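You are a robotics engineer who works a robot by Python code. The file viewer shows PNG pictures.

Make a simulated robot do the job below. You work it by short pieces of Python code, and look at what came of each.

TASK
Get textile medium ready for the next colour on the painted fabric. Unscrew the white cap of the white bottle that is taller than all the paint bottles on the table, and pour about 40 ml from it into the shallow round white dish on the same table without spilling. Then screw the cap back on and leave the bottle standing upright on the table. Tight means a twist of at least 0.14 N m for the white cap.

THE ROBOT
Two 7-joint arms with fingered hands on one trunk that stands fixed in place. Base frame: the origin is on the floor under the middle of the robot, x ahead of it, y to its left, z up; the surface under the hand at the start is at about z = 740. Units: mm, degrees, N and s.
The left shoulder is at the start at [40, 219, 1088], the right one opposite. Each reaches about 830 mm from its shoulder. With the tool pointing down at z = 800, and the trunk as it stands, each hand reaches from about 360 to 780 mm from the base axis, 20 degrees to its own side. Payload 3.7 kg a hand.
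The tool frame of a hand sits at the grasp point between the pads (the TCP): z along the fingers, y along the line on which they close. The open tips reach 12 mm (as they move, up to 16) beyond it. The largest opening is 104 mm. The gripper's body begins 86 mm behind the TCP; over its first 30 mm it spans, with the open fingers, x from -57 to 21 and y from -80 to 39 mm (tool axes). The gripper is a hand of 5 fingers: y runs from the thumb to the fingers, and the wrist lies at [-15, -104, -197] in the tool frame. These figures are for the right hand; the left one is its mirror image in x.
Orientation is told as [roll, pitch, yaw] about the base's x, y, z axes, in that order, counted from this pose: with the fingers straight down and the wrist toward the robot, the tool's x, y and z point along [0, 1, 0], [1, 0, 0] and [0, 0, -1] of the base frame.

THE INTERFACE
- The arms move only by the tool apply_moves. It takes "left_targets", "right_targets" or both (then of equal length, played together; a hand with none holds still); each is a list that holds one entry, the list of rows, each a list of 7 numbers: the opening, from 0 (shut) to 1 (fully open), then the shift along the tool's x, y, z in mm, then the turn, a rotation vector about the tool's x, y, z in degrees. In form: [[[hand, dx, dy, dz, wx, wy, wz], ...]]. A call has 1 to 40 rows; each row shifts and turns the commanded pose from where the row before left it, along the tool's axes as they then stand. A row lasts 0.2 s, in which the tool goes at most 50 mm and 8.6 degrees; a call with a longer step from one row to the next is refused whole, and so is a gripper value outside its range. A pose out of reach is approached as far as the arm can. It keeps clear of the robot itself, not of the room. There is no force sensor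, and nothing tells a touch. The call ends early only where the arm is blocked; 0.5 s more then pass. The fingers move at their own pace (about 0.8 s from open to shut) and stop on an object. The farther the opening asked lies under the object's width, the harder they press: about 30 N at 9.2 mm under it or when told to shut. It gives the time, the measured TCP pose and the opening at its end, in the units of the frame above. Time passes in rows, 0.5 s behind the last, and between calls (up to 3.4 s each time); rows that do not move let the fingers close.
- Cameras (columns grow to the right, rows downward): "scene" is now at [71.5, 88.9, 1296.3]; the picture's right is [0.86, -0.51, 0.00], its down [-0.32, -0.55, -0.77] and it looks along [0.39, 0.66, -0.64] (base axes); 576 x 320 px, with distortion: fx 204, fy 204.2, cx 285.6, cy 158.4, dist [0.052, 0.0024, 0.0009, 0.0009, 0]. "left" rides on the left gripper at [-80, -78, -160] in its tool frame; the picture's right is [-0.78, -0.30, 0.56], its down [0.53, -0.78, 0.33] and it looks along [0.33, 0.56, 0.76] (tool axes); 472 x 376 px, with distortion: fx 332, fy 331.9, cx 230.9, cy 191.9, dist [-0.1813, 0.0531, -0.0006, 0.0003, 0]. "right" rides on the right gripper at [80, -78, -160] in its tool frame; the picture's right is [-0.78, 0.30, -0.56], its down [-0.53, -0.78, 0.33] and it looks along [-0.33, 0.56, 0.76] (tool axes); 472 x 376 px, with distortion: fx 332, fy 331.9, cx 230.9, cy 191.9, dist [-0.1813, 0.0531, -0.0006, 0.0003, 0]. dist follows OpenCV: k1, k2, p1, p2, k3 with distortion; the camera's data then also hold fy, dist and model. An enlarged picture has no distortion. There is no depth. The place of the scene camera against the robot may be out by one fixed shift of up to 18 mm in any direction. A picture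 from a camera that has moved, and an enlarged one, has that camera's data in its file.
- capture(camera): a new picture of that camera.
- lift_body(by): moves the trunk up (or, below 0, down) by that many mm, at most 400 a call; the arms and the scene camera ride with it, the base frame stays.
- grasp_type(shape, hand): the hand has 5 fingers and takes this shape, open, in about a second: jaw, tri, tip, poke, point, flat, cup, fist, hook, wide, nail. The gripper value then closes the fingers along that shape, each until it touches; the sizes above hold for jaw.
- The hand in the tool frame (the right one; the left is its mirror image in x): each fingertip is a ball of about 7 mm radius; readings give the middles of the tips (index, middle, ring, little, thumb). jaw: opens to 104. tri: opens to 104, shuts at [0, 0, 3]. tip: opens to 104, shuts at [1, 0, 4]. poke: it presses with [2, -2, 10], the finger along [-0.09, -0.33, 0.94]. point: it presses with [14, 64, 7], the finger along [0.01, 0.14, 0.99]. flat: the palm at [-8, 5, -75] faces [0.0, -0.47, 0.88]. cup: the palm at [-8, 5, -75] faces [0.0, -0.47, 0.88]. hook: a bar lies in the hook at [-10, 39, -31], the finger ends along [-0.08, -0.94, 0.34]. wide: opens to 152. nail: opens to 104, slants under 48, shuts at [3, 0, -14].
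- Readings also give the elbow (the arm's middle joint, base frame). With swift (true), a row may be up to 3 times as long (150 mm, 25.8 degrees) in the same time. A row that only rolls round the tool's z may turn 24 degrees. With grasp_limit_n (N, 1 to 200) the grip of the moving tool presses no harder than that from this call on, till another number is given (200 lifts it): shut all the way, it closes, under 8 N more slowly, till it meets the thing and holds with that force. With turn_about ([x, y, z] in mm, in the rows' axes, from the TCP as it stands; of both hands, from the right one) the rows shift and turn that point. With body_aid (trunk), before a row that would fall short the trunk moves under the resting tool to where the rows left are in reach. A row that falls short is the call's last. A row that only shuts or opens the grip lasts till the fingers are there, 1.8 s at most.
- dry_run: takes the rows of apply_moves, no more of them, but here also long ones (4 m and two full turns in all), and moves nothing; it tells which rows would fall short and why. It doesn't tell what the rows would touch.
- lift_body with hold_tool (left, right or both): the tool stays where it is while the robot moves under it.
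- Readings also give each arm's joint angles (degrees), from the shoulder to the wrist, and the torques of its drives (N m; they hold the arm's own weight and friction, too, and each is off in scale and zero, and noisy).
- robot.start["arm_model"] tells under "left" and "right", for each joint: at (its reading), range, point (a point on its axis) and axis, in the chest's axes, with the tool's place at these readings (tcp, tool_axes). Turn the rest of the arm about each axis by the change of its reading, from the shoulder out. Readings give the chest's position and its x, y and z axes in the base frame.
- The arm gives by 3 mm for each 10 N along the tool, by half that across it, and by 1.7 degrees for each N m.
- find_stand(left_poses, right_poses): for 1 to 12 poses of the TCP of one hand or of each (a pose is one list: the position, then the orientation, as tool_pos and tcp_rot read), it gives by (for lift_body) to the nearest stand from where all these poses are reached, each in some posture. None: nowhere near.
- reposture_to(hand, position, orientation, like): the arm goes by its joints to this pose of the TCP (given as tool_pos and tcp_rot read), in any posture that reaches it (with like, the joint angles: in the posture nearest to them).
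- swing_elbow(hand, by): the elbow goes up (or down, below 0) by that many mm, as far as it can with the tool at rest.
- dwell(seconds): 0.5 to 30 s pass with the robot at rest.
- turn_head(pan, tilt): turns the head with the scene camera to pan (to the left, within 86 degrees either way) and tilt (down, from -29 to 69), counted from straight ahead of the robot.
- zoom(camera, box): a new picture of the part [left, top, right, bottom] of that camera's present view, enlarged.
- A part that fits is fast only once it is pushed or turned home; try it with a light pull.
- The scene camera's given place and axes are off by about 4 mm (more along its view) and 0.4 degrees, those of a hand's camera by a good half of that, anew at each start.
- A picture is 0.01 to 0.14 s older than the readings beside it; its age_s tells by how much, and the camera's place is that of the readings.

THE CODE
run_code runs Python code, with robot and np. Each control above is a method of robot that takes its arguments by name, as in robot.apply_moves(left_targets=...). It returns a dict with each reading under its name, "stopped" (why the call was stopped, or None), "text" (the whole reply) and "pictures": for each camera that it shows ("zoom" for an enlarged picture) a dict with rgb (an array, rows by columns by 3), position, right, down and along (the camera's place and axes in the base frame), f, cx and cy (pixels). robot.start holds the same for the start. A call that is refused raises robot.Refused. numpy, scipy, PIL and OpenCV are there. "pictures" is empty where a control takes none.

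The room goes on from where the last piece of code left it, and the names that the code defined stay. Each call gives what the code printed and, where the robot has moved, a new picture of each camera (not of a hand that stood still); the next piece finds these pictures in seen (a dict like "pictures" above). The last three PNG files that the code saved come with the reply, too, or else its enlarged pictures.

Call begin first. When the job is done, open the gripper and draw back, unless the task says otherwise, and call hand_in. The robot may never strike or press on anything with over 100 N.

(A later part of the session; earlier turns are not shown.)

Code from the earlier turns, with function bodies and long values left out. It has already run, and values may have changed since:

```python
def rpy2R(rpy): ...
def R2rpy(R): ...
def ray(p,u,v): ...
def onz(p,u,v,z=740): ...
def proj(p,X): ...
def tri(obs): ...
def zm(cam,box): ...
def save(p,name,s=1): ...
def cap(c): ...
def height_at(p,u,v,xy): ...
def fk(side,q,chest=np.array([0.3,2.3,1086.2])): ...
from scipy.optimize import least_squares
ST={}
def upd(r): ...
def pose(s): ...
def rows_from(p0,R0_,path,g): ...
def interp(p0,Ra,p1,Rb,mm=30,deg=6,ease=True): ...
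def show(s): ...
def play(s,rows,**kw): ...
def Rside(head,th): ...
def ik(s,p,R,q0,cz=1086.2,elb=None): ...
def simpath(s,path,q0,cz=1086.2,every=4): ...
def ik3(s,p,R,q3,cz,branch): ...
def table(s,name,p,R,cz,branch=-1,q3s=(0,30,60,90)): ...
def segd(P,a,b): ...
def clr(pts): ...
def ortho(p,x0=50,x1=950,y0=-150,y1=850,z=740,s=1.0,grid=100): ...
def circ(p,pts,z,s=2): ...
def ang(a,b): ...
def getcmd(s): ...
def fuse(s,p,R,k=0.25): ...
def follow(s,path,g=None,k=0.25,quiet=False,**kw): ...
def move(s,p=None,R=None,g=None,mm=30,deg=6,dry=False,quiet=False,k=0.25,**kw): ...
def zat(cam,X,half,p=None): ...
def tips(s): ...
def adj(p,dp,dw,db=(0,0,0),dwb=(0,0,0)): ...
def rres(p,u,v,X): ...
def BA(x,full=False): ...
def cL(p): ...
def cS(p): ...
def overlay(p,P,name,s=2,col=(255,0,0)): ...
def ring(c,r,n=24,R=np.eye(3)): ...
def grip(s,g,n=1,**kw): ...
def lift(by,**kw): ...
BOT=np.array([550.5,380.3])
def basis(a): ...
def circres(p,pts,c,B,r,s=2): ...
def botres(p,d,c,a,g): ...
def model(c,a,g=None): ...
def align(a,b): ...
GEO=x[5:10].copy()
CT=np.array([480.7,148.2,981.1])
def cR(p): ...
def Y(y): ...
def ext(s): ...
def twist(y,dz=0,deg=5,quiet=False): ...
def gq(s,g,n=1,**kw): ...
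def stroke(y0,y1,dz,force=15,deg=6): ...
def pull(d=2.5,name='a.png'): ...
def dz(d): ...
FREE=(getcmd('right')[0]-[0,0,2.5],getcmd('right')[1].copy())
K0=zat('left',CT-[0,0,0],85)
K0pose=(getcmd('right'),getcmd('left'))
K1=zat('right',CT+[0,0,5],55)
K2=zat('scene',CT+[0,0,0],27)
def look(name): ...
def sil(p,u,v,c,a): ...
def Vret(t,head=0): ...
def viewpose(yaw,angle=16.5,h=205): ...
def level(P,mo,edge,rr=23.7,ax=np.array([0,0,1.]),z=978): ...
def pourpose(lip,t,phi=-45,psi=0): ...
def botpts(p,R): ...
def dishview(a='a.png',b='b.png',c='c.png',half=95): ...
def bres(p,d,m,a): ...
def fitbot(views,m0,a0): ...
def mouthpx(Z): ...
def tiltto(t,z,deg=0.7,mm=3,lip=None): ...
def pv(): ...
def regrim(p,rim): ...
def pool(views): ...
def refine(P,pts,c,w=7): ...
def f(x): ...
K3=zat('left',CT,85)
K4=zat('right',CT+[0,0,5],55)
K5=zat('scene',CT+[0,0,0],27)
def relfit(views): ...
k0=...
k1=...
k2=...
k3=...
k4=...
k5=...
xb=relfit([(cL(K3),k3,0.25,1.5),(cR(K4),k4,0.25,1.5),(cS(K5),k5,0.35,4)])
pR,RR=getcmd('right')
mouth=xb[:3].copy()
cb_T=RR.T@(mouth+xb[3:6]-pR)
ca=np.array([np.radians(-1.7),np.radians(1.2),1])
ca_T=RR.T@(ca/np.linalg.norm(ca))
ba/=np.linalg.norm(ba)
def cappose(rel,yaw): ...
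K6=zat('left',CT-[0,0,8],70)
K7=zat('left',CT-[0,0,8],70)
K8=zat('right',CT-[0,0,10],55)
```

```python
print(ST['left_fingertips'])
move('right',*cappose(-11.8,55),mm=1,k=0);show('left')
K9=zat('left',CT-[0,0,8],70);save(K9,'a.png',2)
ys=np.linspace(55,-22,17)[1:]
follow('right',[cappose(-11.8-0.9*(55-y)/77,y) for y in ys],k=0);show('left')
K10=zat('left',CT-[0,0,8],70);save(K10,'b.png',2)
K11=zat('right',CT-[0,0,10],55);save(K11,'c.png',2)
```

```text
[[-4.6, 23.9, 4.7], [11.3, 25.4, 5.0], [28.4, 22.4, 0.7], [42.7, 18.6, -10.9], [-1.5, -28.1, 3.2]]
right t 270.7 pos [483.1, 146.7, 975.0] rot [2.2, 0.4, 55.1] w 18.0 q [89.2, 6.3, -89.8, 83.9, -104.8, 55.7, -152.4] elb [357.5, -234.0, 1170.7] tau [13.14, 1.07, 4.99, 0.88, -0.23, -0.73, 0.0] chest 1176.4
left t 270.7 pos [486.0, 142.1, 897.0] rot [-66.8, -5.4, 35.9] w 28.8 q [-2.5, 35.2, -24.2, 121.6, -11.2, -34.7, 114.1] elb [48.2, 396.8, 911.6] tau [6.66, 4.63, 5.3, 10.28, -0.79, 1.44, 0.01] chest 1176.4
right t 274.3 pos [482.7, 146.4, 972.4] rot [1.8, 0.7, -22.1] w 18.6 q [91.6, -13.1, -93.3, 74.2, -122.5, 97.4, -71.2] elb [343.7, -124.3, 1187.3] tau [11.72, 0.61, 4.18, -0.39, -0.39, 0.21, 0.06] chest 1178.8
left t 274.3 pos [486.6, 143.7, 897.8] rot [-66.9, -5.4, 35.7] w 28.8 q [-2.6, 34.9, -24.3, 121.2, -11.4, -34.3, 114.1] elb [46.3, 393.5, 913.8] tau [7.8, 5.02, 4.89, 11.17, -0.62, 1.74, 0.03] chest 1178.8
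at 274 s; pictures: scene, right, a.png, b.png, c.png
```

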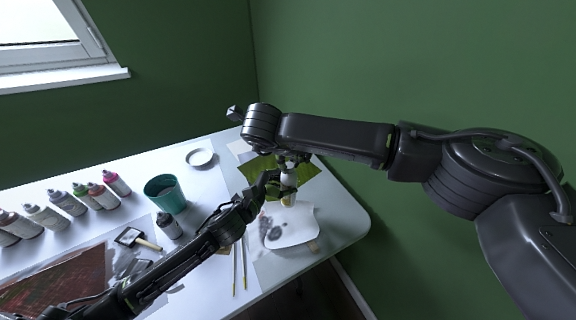

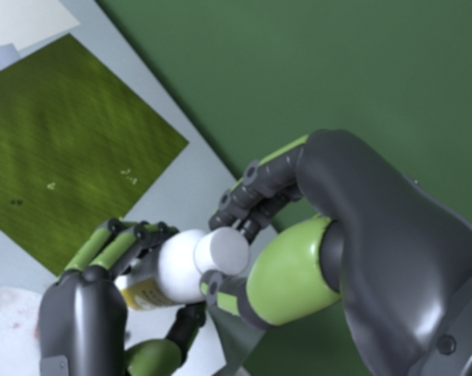

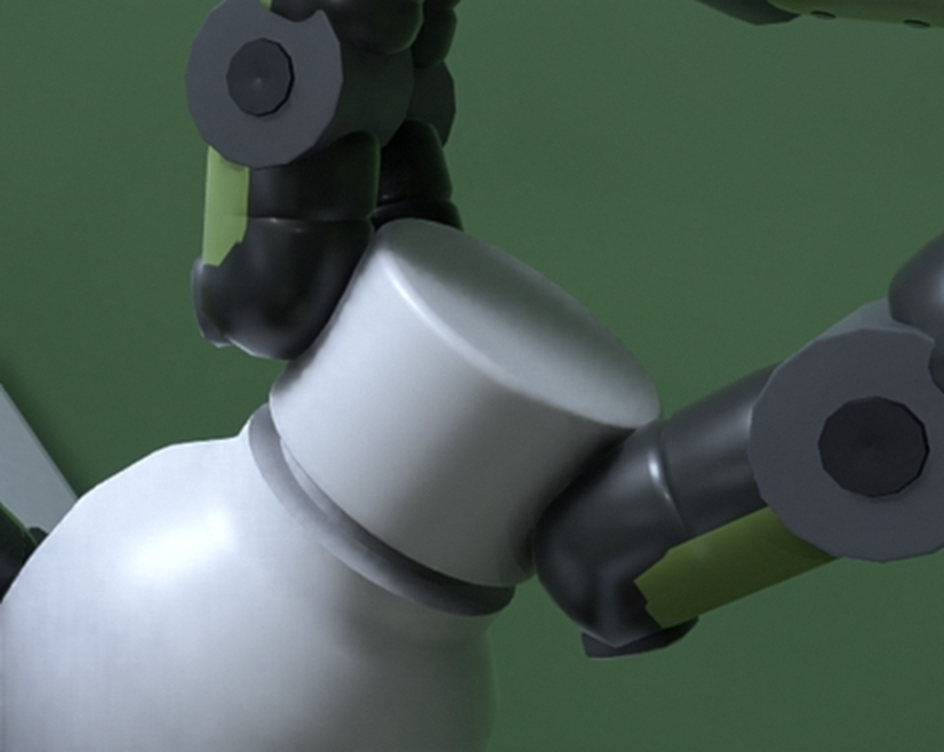

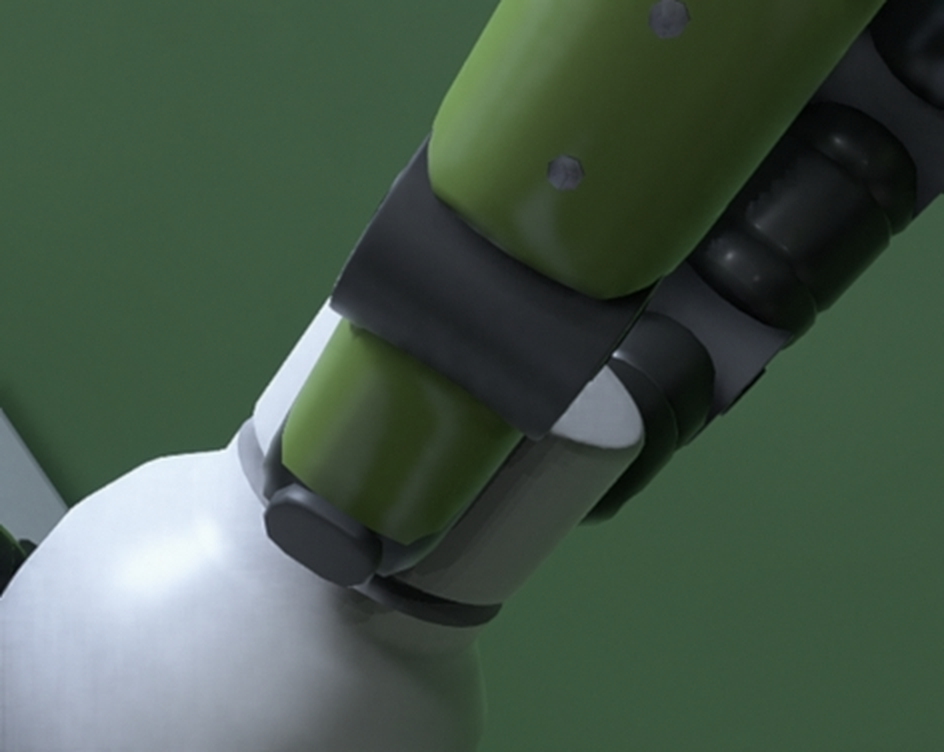

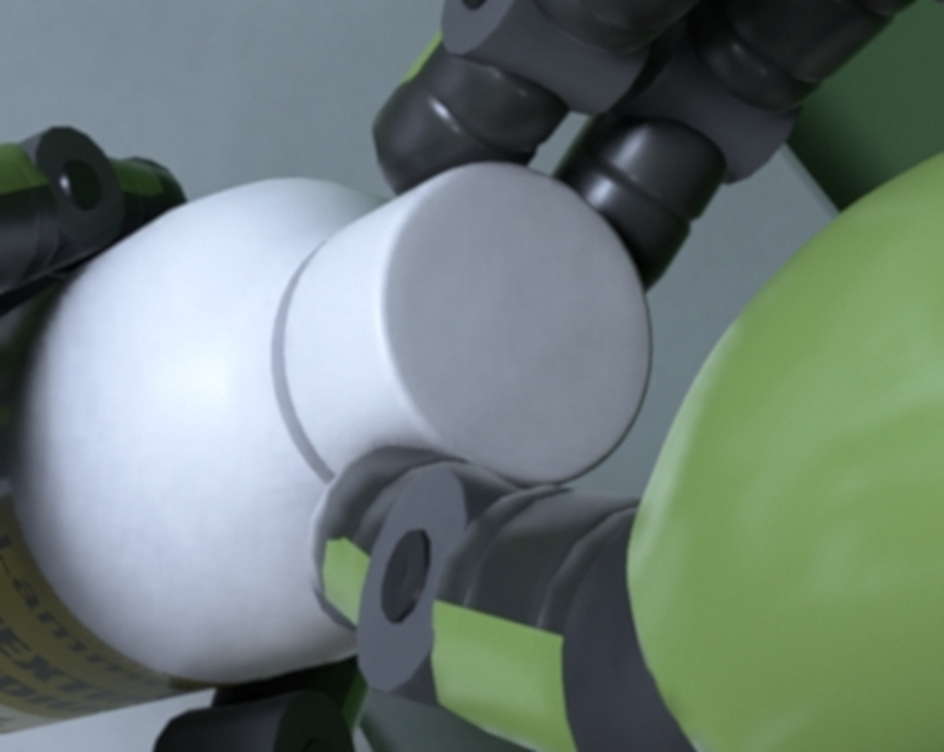

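```python
dz(3.0);show('left')
K12=zat('left',CT-[0,0,8],70);save(K12,'a.png',2)
dz(-1.8);show('left')
```

```text
left t 274.8 pos [486.7, 143.4, 897.8] rot [-67.0, -5.5, 35.8] w 28.9 q [-2.6, 35.0, -24.3, 121.4, -11.4, -34.3, 114.1] elb [46.3, 393.5, 913.8] tau [6.82, 5.93, 4.32, 9.46, -0.52, 1.11, -0.06] chest 1178.8
left t 275.5 pos [484.9, 143.1, 897.9] rot [-66.9, -5.4, 35.9] w 28.9 q [-2.6, 35.0, -24.3, 121.3, -11.4, -34.4, 114.1] elb [46.3, 393.5, 913.8] tau [6.4, 5.73, 4.3, 10.37, -0.54, 1.4, -0.04] chest 1178.8
at 275 s; pictures: scene, a.png
```

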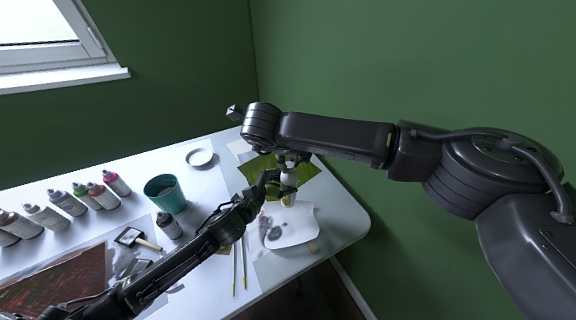

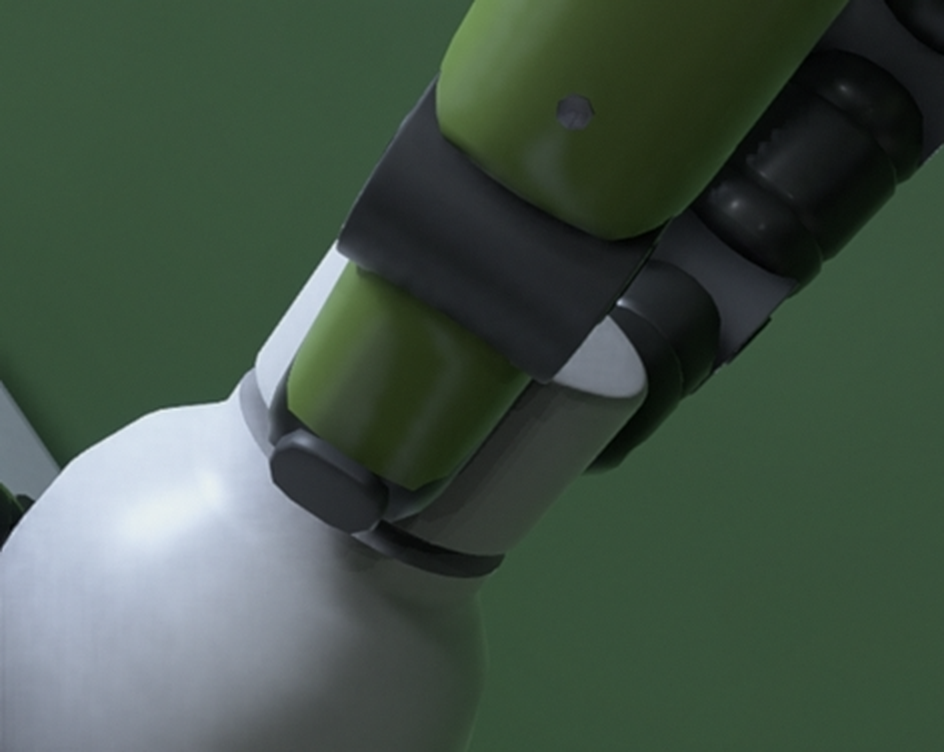

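```python
Qb=align(np.array([0,0,1.]),ba)
def Y(y): return Qb@rpy2R([0,0,y])
gq('right',0.42);move('right',[483.2,147.1,973.5],Y(-22),k=0,quiet=True)
stroke(55,-22,-0.85)
K13=zat('left',CT-[0,0,30],95);save(K13,'a.png',2)
stroke(55,-22,-0.85)
K14=zat('left',CT-[0,0,30],95);save(K14,'b.png',2)
K15=zat('right',CT-[0,0,10],55);save(K15,'c.png',2);print(ST['left_fingertips'],ST['left_grip_width'])
```

```text
closed 19.9 [9.1, 16.4, 4.3] [-9.5, 15.0, 3.6] [0.0, -19.9, 3.1]
right t 286.8 pos [483.3, 146.8, 971.5] rot [-0.3, 0.9, -22.1] w 20.2 q [92.8, -14.5, -94.7, 71.8, -120.1, 97.3, -72.9] elb [340.2, -121.2, 1192.2] tau [12.77, 0.03, 4.49, -0.58, -0.63, -0.1, 0.01] chest 1178.7
   left [484.8, 142.9, 898.1] [-66.8, -5.4, 35.8] [6.84, 5.84, 4.26, 10.38, -0.55, 1.26, -0.05] [7.5, 15.8, 4.2] [-9.5, 15.0, 3.6] [1.5, -19.8, 3.5]
closed 17.3 [9.4, 18.1, 4.1] [-9.5, 10.1, 3.2] [0.3, -18.6, 3.3]
right t 296.9 pos [482.6, 145.7, 969.8] rot [-0.5, 0.7, -22.0] w 14.3 q [91.4, -14.4, -93.1, 72.1, -122.2, 98.6, -73.5] elb [342.2, -121.2, 1184.1] tau [13.46, 1.85, 4.63, -0.57, -0.86, -0.27, 0.16] chest 1177.1
   left [486.8, 142.8, 897.0] [-66.6, -5.0, 35.7] [6.73, 5.6, 3.64, 12.54, -0.45, 1.8, -0.17] [9.7, 17.1, 4.1] [-8.7, 8.1, 2.6] [-0.7, -18.4, 2.8]
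[[-5.9, 23.6, 3.6], [11.7, 24.1, 3.7], [27.0, 22.4, 0.2], [42.5, 17.5, -12.5], [-5.6, -27.1, 3.4]] 28.9
at 297 s; pictures: scene, right, a.png, b.png, c.png
```

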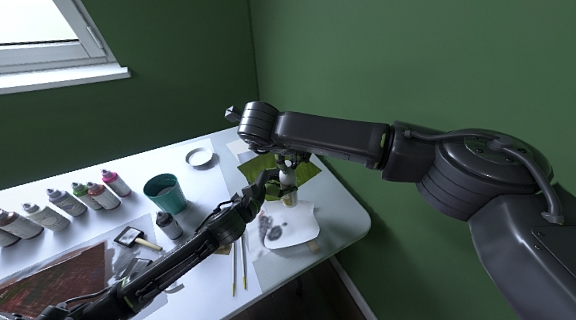

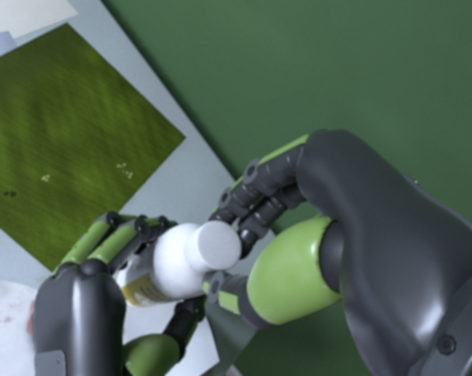

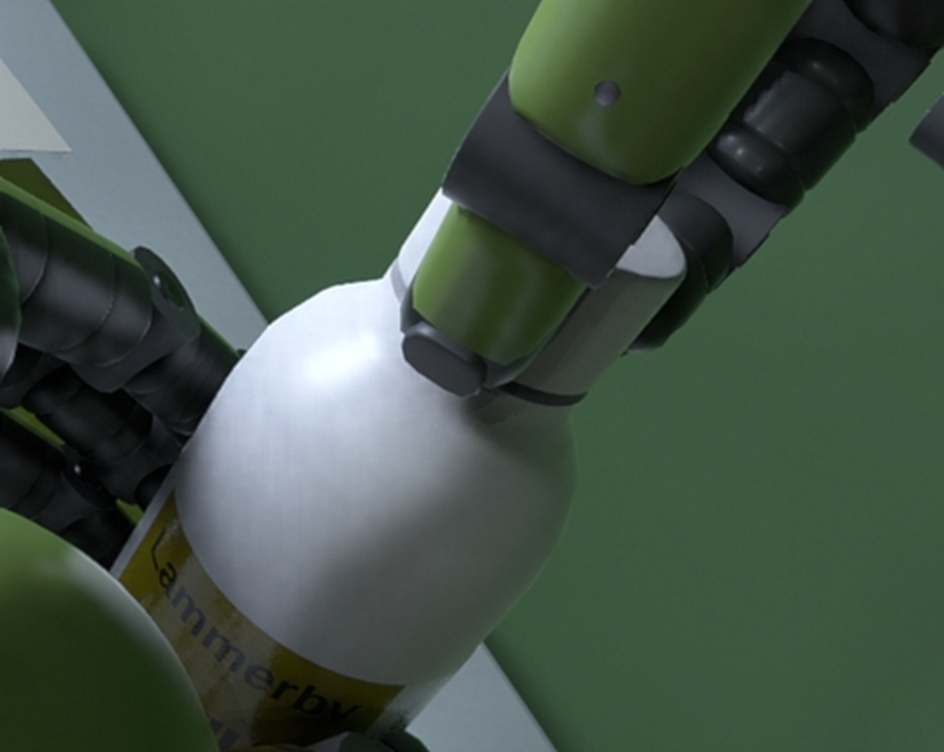

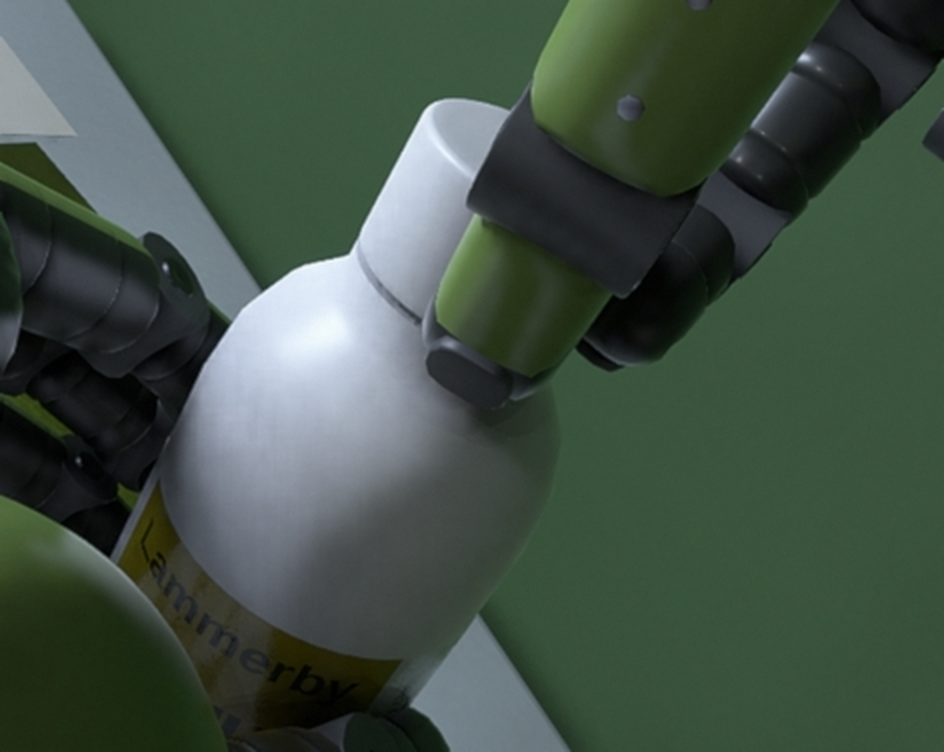

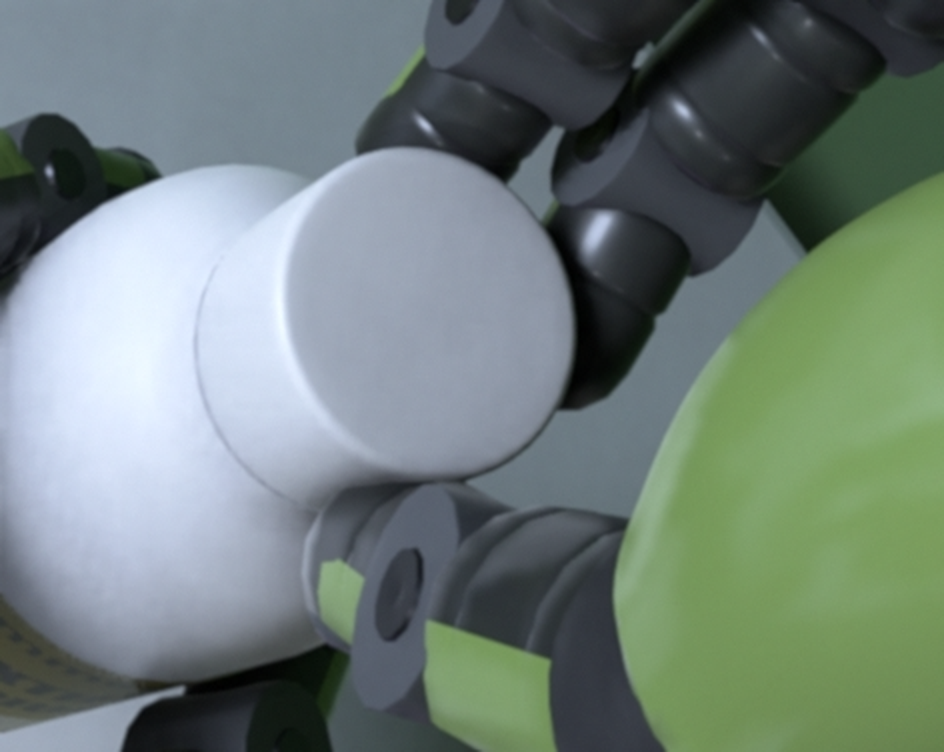

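```python
gq('right',0.22);gq('right',0.55)
p,R=getcmd('right');move('right',p+[0,0,35],mm=10,k=0);show('left');print(ST['left_fingertips'])
Y1=zat('right',CT-[0,0,60],80);save(Y1,'a.png',2)
Y2=zat('left',CT-[0,0,60],150);save(Y2,'b.png',2)
Y3=zat('scene',CT-[0,0,70],35);save(Y3,'c.png',2)
```

```text
right t 300.9 pos [481.8, 146.1, 1003.9] rot [-0.4, 0.8, -22.0] w 58.1 q [94.9, -14.3, -90.5, 71.8, -119.7, 100.6, -75.5] elb [338.3, -120.0, 1204.3] tau [13.09, 0.88, 4.53, 0.27, -0.5, 0.38, 0.0] chest 1177.1
left t 300.9 pos [486.6, 143.4, 898.4] rot [-66.7, -5.5, 35.9] w 29.2 q [-2.5, 35.1, -24.3, 121.6, -11.4, -34.7, 114.1] elb [46.5, 395.8, 911.1] tau [7.02, 5.68, 4.47, 9.95, -0.56, 1.15, -0.05] chest 1177.1
[[-4.9, 21.9, 4.9], [11.3, 23.8, 3.9], [27.7, 23.0, -0.3], [42.5, 17.5, -12.5], [-2.0, -26.9, 2.9]]
at 301 s; pictures: scene, right, a.png, b.png, c.png
```

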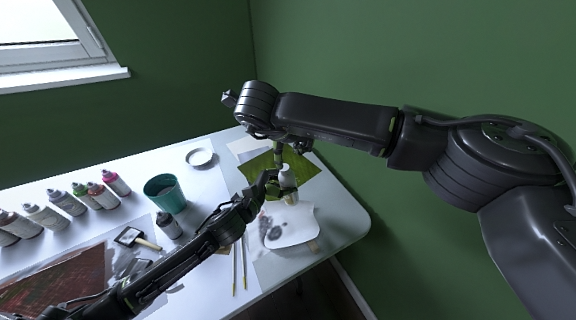

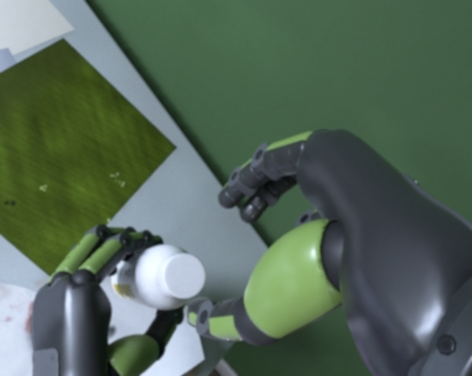

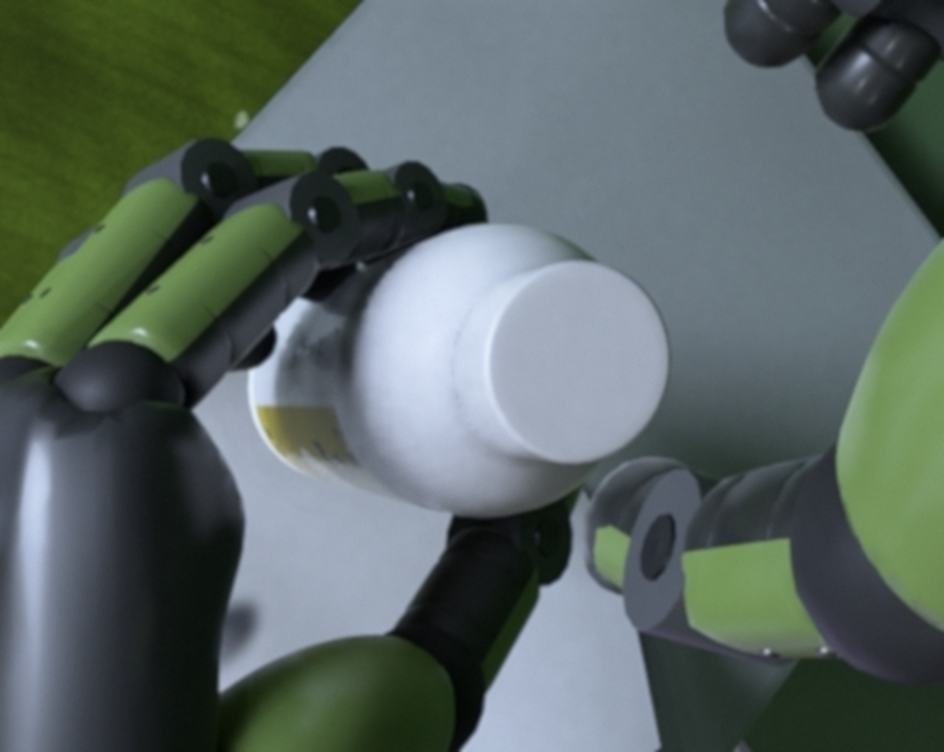

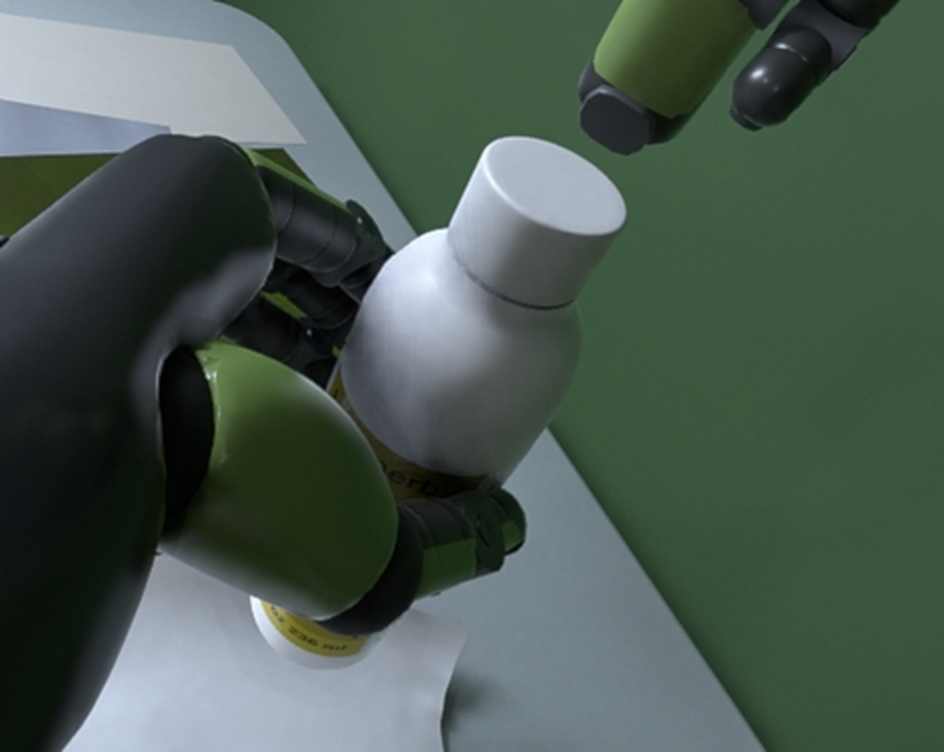

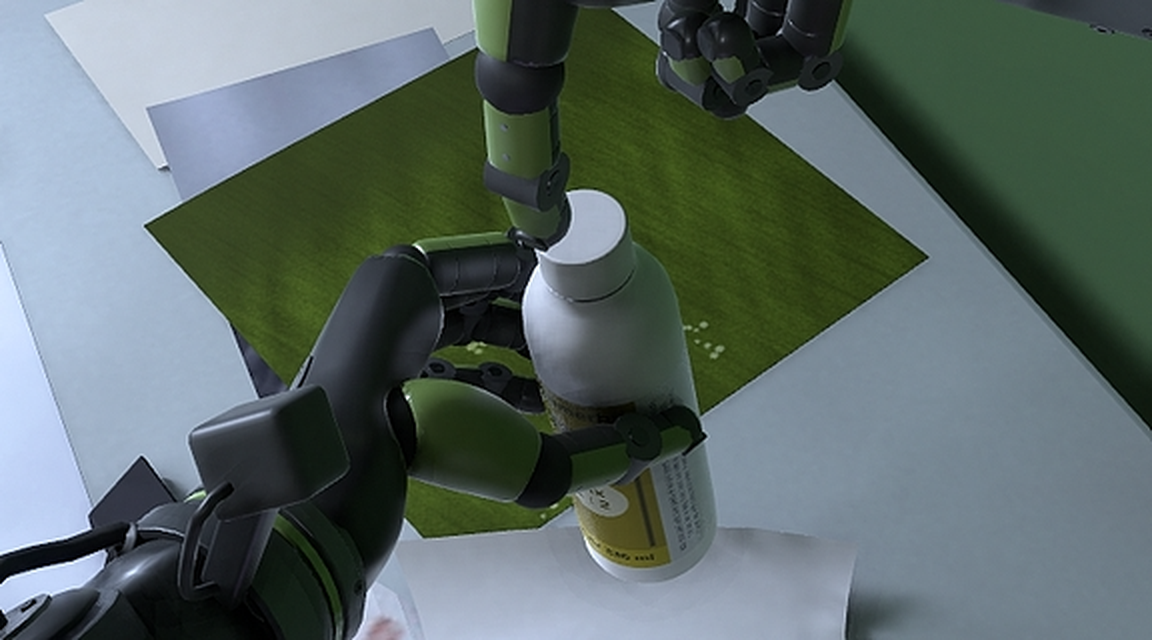

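```python
def fitcap(views,c0,a0):
    B=basis(a0)
    def f(x):
        a=B@np.array([x[3],x[4],1]);o=x[5:].reshape(-1,3)
        return np.concatenate([botres(adj(p,o[i],[0,0,0]),d,x[:3],a,GEO)/sg for i,(p,d,sg,so) in enumerate(views)]+[o[i]/v[3] for i,v in enumerate(views)])
    s=least_squares(f,np.r_[c0,0,0,np.zeros(3*len(views))],loss='soft_l1');x=s.x;a=B@np.array([x[3],x[4],1]);a/=np.linalg.norm(a)
    print('chi2',round(2*s.cost,1),len(s.fun),'top',x[:3],'tilt',np.degrees(a[:2]),x[5:]);return x[:3],a
y1=dict(top=[(488,355),(512,290),(575,260),(640,288),(670,360),(645,432),(580,464),(515,430)],cb=[(454,370),(468,315),(472,425)],l1=[(335,408),(345,440)],l2=[(258,406),(268,435),(295,466)])
y2=dict(top=[(483,160),(505,137),(560,147),(610,180),(627,215),(605,237),(550,229),(503,198)],cb=[(447,235),(465,272),(510,300),(550,307),(572,300)],l1=[(340,375),(355,415),(390,452),(440,473),(485,476)],l2=[(263,603),(280,632),(320,653),(360,654)])
y3=dict(top=[(585,189),(620,205),(627,235),(590,264),(555,258)],cb=[(545,275),(565,298),(600,299),(630,278)],l1=[(560,400),(600,406),(635,402)],l2=[(588,540),(615,560),(670,565)])
c,a=fitcap([(cR(Y1),y1,0.4,1),(cL(Y2),y2,0.3,1.5),(cS(Y3),y3,0.6,4)],np.array([472,155,977.]),np.array([-0.1,0.1,1]))
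p,R=getcmd('left');C_T=R.T@(c-p);A_T=R.T@a;M_T=C_T-3*A_T;print(C_T,A_T)
for q in ST['left_fingertips']:
    w=np.array(q)-C_T;s=w@A_T;print(round(s,1),w-s*A_T,np.linalg.norm(w-s*A_T).round(1))
overlay(cR(Y1),model(c,a),'a.png');overlay(cS(Y3),model(c,a),'b.png')
```

```text
chi2 27.6 62 top [470.55 158.02 976.2 ] tilt [-6.06  7.33] [-0.02  0.55 -0.22  0.83 -0.29  1.4  -7.38 -1.22  0.84]
[-63.1    4.28 -48.05] [-0.84  0.09 -0.54]
-75.8 [-5.3  24.12 12.06] 27.5
-88.7 [ 0.12 27.12  4.12] 27.4
-100.2 [ 6.86 27.31 -6.31] 28.9
-106.5 [ 16.39  22.35 -21.9 ] 35.3
-81.3 [ -7.03 -24.21   7.07] 26.2
at 301 s; pictures: a.png, b.png
```

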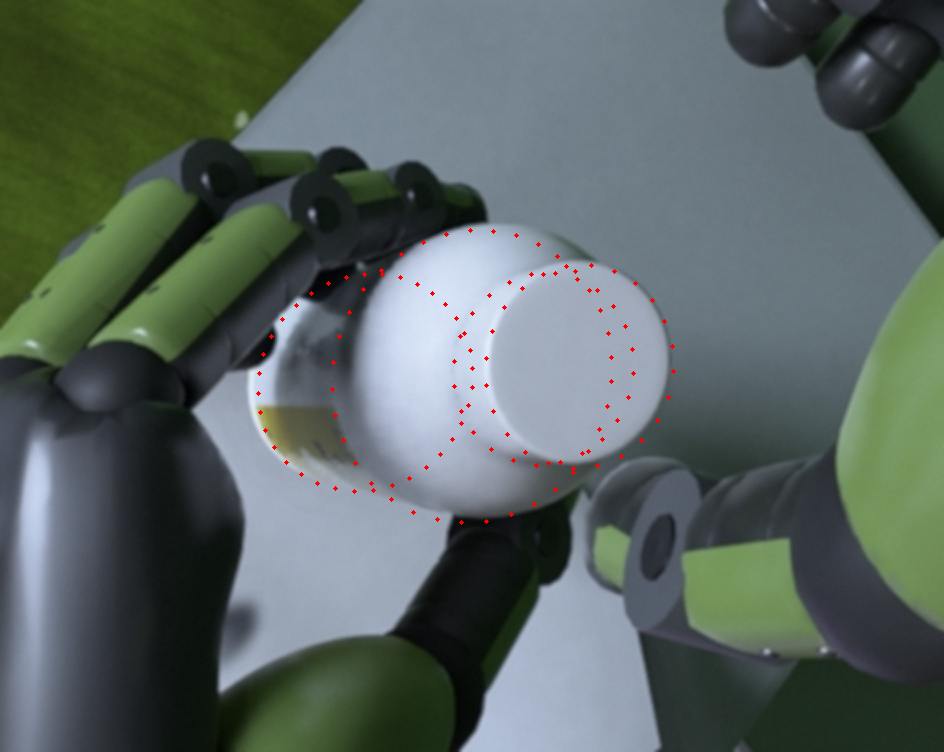

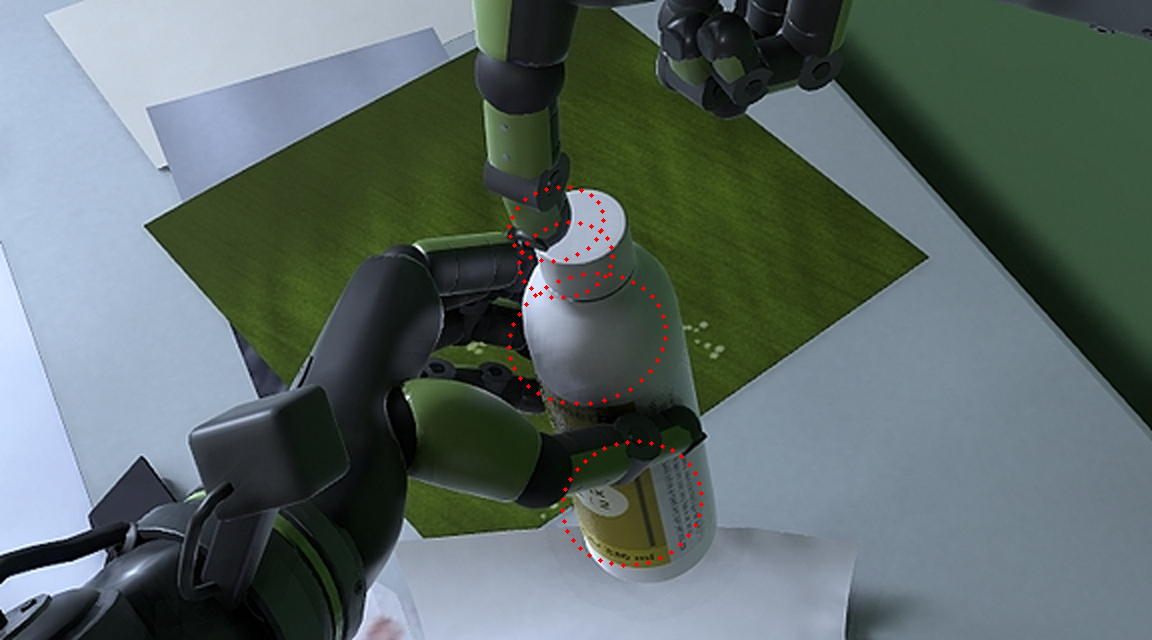

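```python
move('right',[480,140,1060],k=0.1,quiet=True)
def uppose(xy,zbase,head):
    _,R=pourpose([0,0,0],0,head);return np.r_[xy,zbase+177]-R@C_T,R
move('left',*uppose([500,200],810,-40),mm=10,deg=2,k=0.1)
move('left',*uppose(BOT,800,-5),mm=12,deg=2.5,k=0.1)
move('left',*uppose(BOT,751,-5),mm=8,k=0.1)
upd(robot.turn_head(pan=35,tilt=42))
p,R=getcmd('left')
Z1=zat('left',p,150);overlay(cL(Z1),model(p+R@C_T,R@A_T),'a.png')
Z2=zat('scene',[*BOT,830],35);overlay(cS(Z2),np.vstack([model(p+R@C_T,R@A_T),ring([*BOT,740],24)]),'b.png')
```

```text
left t 304.2 pos [506.3, 196.4, 908.3] rot [-57.1, -5.0, 46.9] w 28.5 q [3.3, 36.2, -23.1, 124.6, -8.8, -55.6, 111.4] elb [70.6, 400.2, 918.8] tau [8.26, 5.51, 4.82, 8.51, -0.79, 0.96, -0.04] chest 1177.3
left t 308.1 pos [558.8, 382.2, 896.5] rot [-57.0, -4.9, 82.0] w 28.1 q [7.9, 29.7, -10.1, 108.7, -22.2, -67.1, 121.1] elb [98.3, 372.6, 908.2] tau [9.3, 7.24, 4.39, 9.08, -1.15, 0.78, -0.09] chest 1177.2
left t 310.3 pos [556.3, 380.0, 848.3] rot [-57.0, -5.0, 82.0] w 28.2 q [5.2, 27.6, -11.4, 102.3, -28.0, -60.3, 127.0] elb [82.8, 364.2, 897.0] tau [8.84, 7.9, 4.37, 9.64, -0.98, 0.67, -0.02] chest 1177.6
at 312 s; pictures: scene, right, left, a.png, b.png
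```

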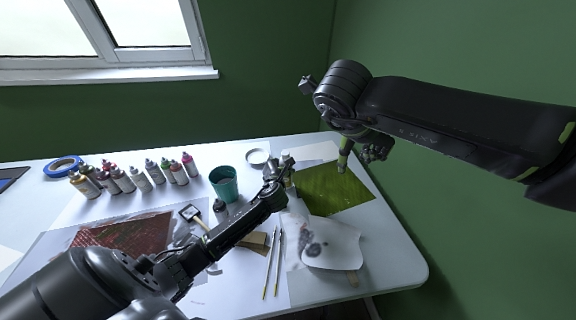

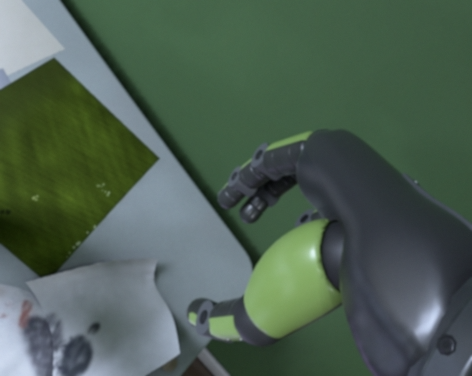

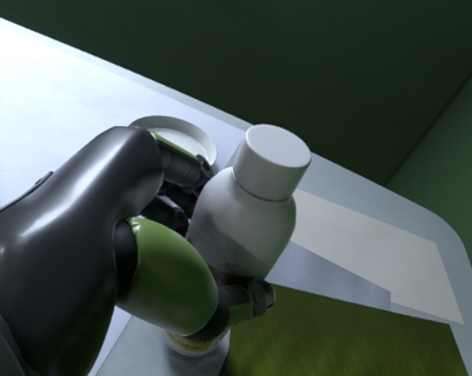

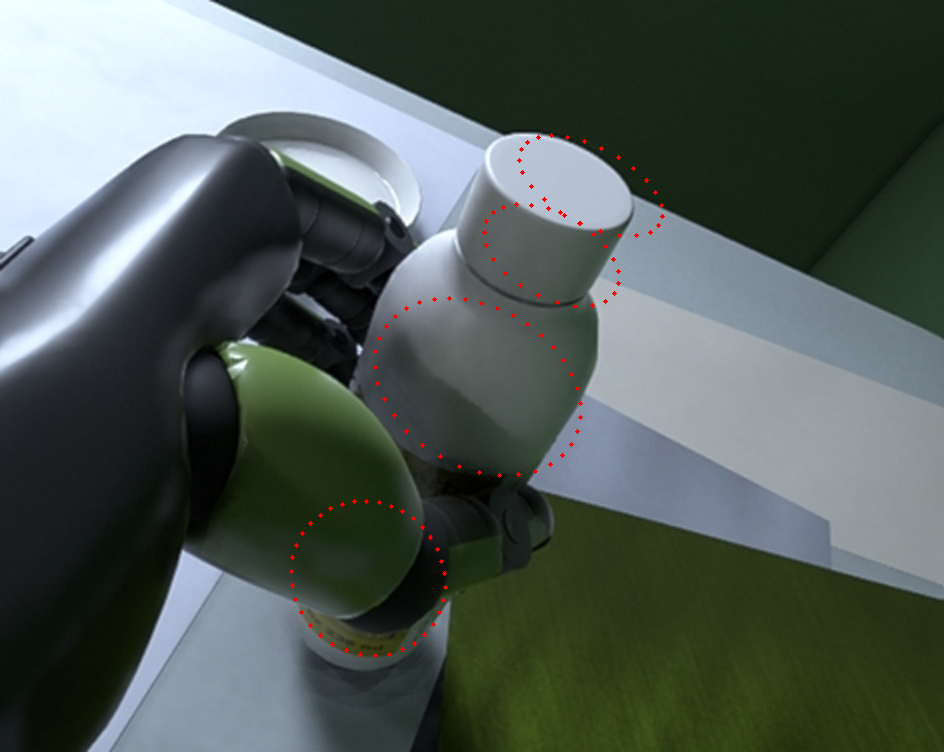

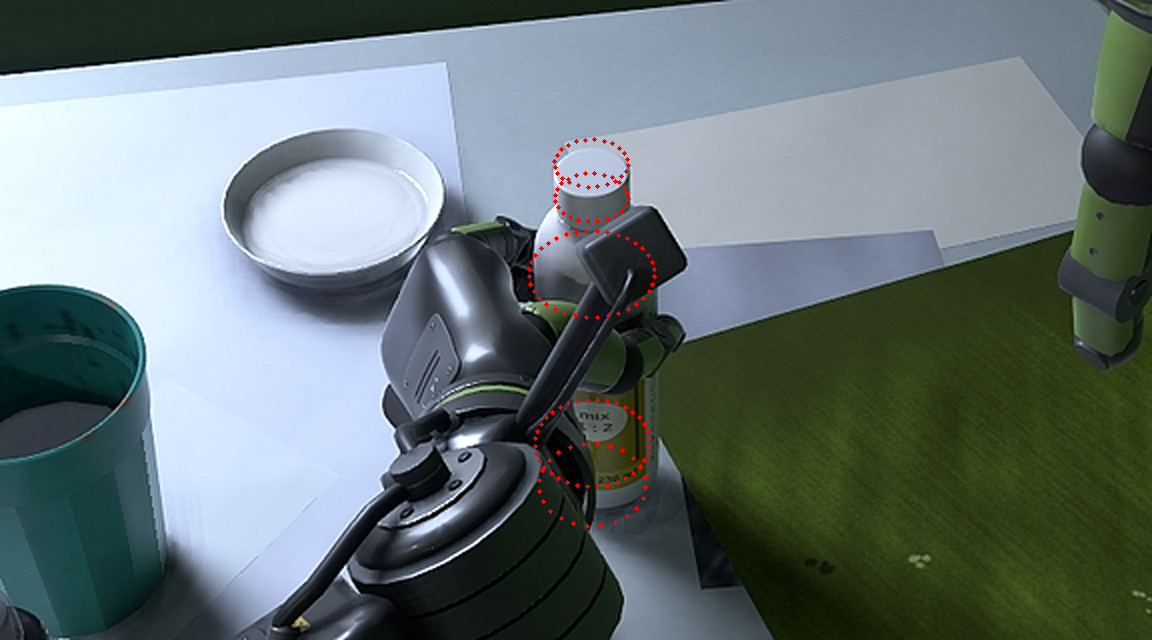

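```python
z1_=dict(top=[(486,160),(510,133),(565,143),(615,175),(633,212),(610,232),(555,226),(505,196)],cb=[(455,232),(470,268),(515,297),(560,304),(585,295)],l1=[(400,445),(445,472),(500,477)],l2=[(307,612),(330,642),(370,657),(405,648)])
z2_=dict(top=[(557,171),(592,147),(628,170),(592,195)],cb=[(565,222),(595,230)],l2=[(598,486),(625,483)])
c,a=fitcap([(cL(Z1),z1_,0.3,1.0),(cS(Z2),z2_,0.6,3)],p+R@C_T,R@A_T)
C_T=R.T@(c-p);A_T=R.T@a;M_T=C_T-3*A_T;print(C_T,A_T,'base',c-177*a)
move('left',*uppose(BOT,748,-5),mm=2,deg=1,k=0)
for zb in(744,741.5,739.5):
    move('left',*uppose(BOT,zb,-5),mm=1.5,k=0)
p,R=getcmd('left')
Z1=zat('left',p,150);overlay(cL(Z1),model(p+R@C_T,R@A_T),'a.png')
Z2=zat('scene',[*BOT,830],35);overlay(cS(Z2),np.vstack([model(p+R@C_T,R@A_T),ring([*BOT,740],24)]),'b.png')
```

```text
chi2 22.7 34 top [544.65 381.4  927.36] tilt [-2.63  0.81] [ 0.24  0.19  0.08 -4.85 -0.25 -1.2 ]
[-59.36   4.7  -52.7 ] [-0.81  0.09 -0.58] base [552.79 378.89 750.56]
left t 312.8 pos [560.5, 380.2, 844.6] rot [-54.9, -5.2, 81.5] w 27.4 q [6.4, 27.9, -12.0, 101.6, -26.2, -61.6, 124.6] elb [90.7, 361.7, 898.1] tau [9.27, 7.25, 4.67, 9.18, -1.15, 0.76, 0.0] chest 1177.6
left t 313.9 pos [560.5, 381.6, 842.0] rot [-54.9, -5.2, 81.5] w 27.4 q [6.4, 27.6, -12.0, 101.0, -26.7, -61.0, 124.9] elb [88.8, 363.1, 898.8] tau [8.75, 7.52, 4.55, 9.36, -1.08, 0.75, -0.02] chest 1177.6
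left t 314.6 pos [560.0, 381.6, 839.6] rot [-54.9, -5.2, 81.5] w 26.7 q [6.1, 27.6, -11.9, 100.8, -26.8, -60.6, 125.2] elb [88.9, 361.1, 897.5] tau [8.84, 8.42, 4.72, 9.8, -1.05, 0.84, -0.04] chest 1177.6
left t 315.1 pos [560.9, 382.3, 836.6] rot [-54.9, -5.2, 81.5] w 26.7 q [6.2, 27.4, -12.0, 100.3, -27.1, -60.4, 125.3] elb [88.9, 361.1, 897.5] tau [8.64, 7.1, 4.55, 9.22, -1.12, 0.73, -0.01] chest 1177.6
at 315 s; pictures: scene, left, a.png, b.png
```

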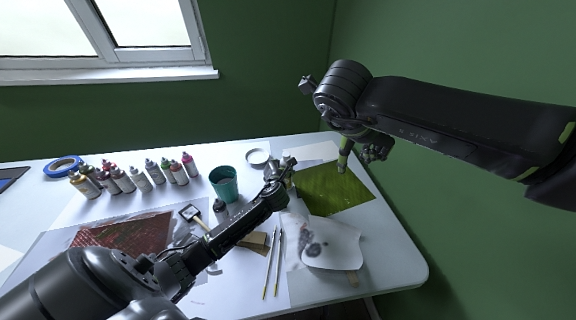

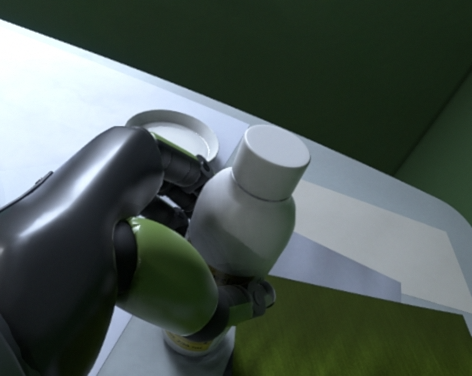

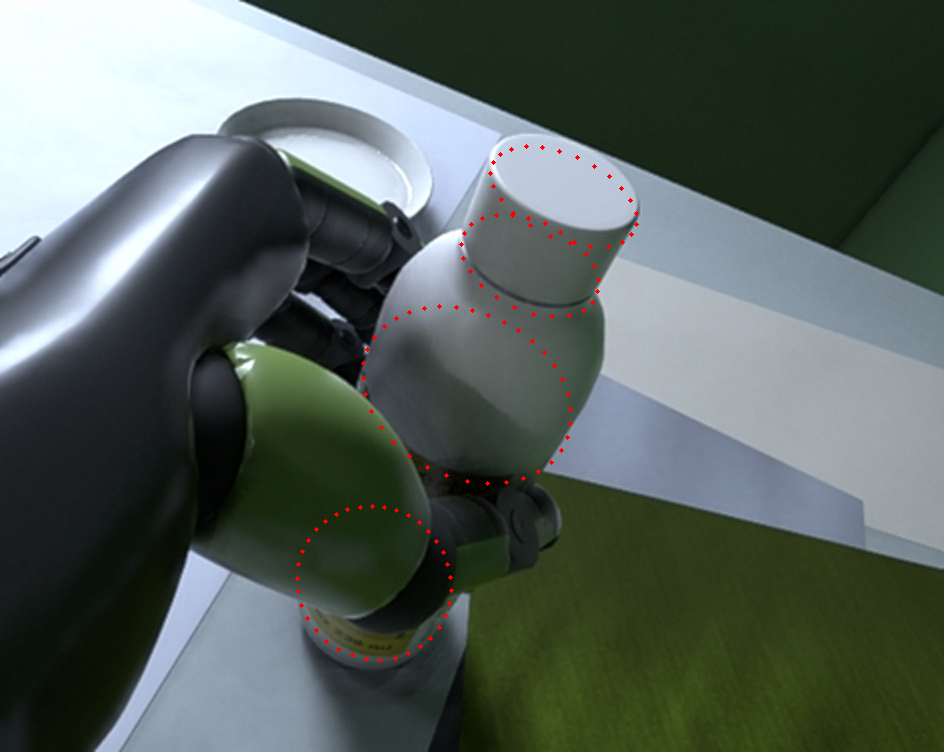

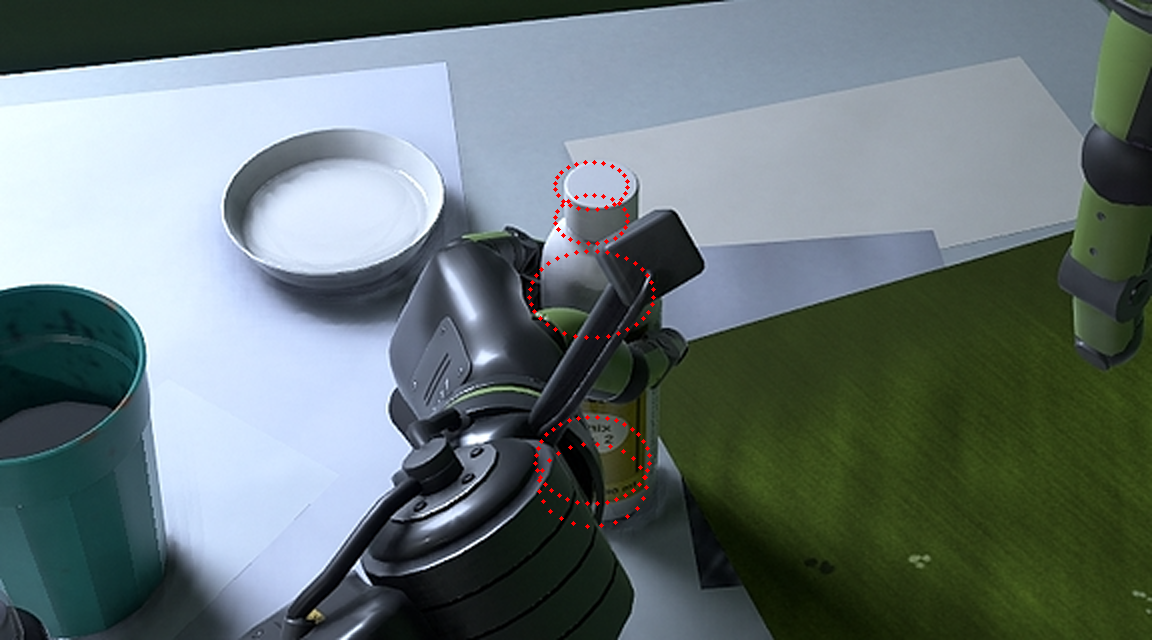

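```python
for zb in(738.2,737,735.8,734.6):
    move('left',*uppose(BOT,zb,-5),mm=1.5,k=0)
    if ST['left_joint torques'][4]>-0.85: break
print(zb)
if ST['left_joint torques'][4]>-0.85:
    grip('left',0.3);grip('left',0.45);grip('left',0.7);grip('left',1.0)
p,R=getcmd('left')
Z1=zat('left',p,150);overlay(cL(Z1),model(np.r_[BOT,917],np.array([0,0,1.])),'a.png')
```

```text
left t 315.5 pos [559.7, 381.5, 836.4] rot [-54.9, -5.3, 81.5] w 27.4 q [6.1, 27.3, -12.0, 100.2, -27.4, -60.2, 125.5] elb [88.4, 363.4, 899.4] tau [7.6, 6.71, 3.95, 8.57, -0.82, 0.6, 0.01] chest 1177.6
738.2
left t 316.2 pos [559.7, 380.3, 835.9] rot [-54.5, -5.0, 81.4] w 34.8 q [6.2, 27.4, -11.9, 100.2, -26.7, -60.4, 125.1] elb [89.8, 359.6, 898.6] tau [7.9, 7.76, 4.37, 7.62, -0.69, 0.15, -0.18] chest 1177.6
[[-5.5, 22.5, 3.5], [10.9, 26.0, 4.4], [27.2, 25.2, -0.4], [43.6, 19.9, -12.0], [-4.1, -28.1, 3.9]]
left t 317.3 pos [560.0, 380.3, 834.7] rot [-54.4, -5.0, 81.4] w 46.8 q [6.1, 27.3, -11.9, 100.1, -26.8, -60.4, 125.1] elb [89.6, 360.6, 898.0] tau [8.23, 6.89, 3.99, 8.6, -0.87, 0.51, -0.04] chest 1177.6
[[-6.0, 31.1, 3.7], [11.1, 30.5, 3.1], [27.2, 30.8, 1.1], [44.1, 33.2, -11.8], [-1.1, -32.6, 3.9]]
left t 318.1 pos [560.1, 380.3, 834.8] rot [-54.5, -4.9, 81.4] w 72.0 q [6.1, 27.3, -11.9, 100.1, -26.8, -60.4, 125.1] elb [89.6, 360.6, 898.0] tau [8.5, 7.36, 4.0, 8.54, -0.86, 0.57, -0.07] chest 1177.6
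[[-6.3, 43.3, 4.3], [10.6, 42.8, 4.5], [28.1, 42.5, 1.3], [41.8, 42.9, -12.5], [0.4, -44.5, 3.5]]
left t 318.9 pos [560.1, 380.4, 834.9] rot [-54.5, -4.9, 81.4] w 102.9 q [6.1, 27.3, -11.9, 100.1, -26.8, -60.4, 125.1] elb [89.6, 360.6, 898.0] tau [8.28, 7.16, 4.07, 8.54, -0.88, 0.54, -0.1] chest 1177.6
[[-5.6, 57.1, 3.0], [11.0, 59.1, 4.4], [28.1, 59.2, 0.3], [43.2, 54.3, -16.7], [0.9, -59.2, 1.8]]
at 319 s; pictures: scene, left, a.png
```

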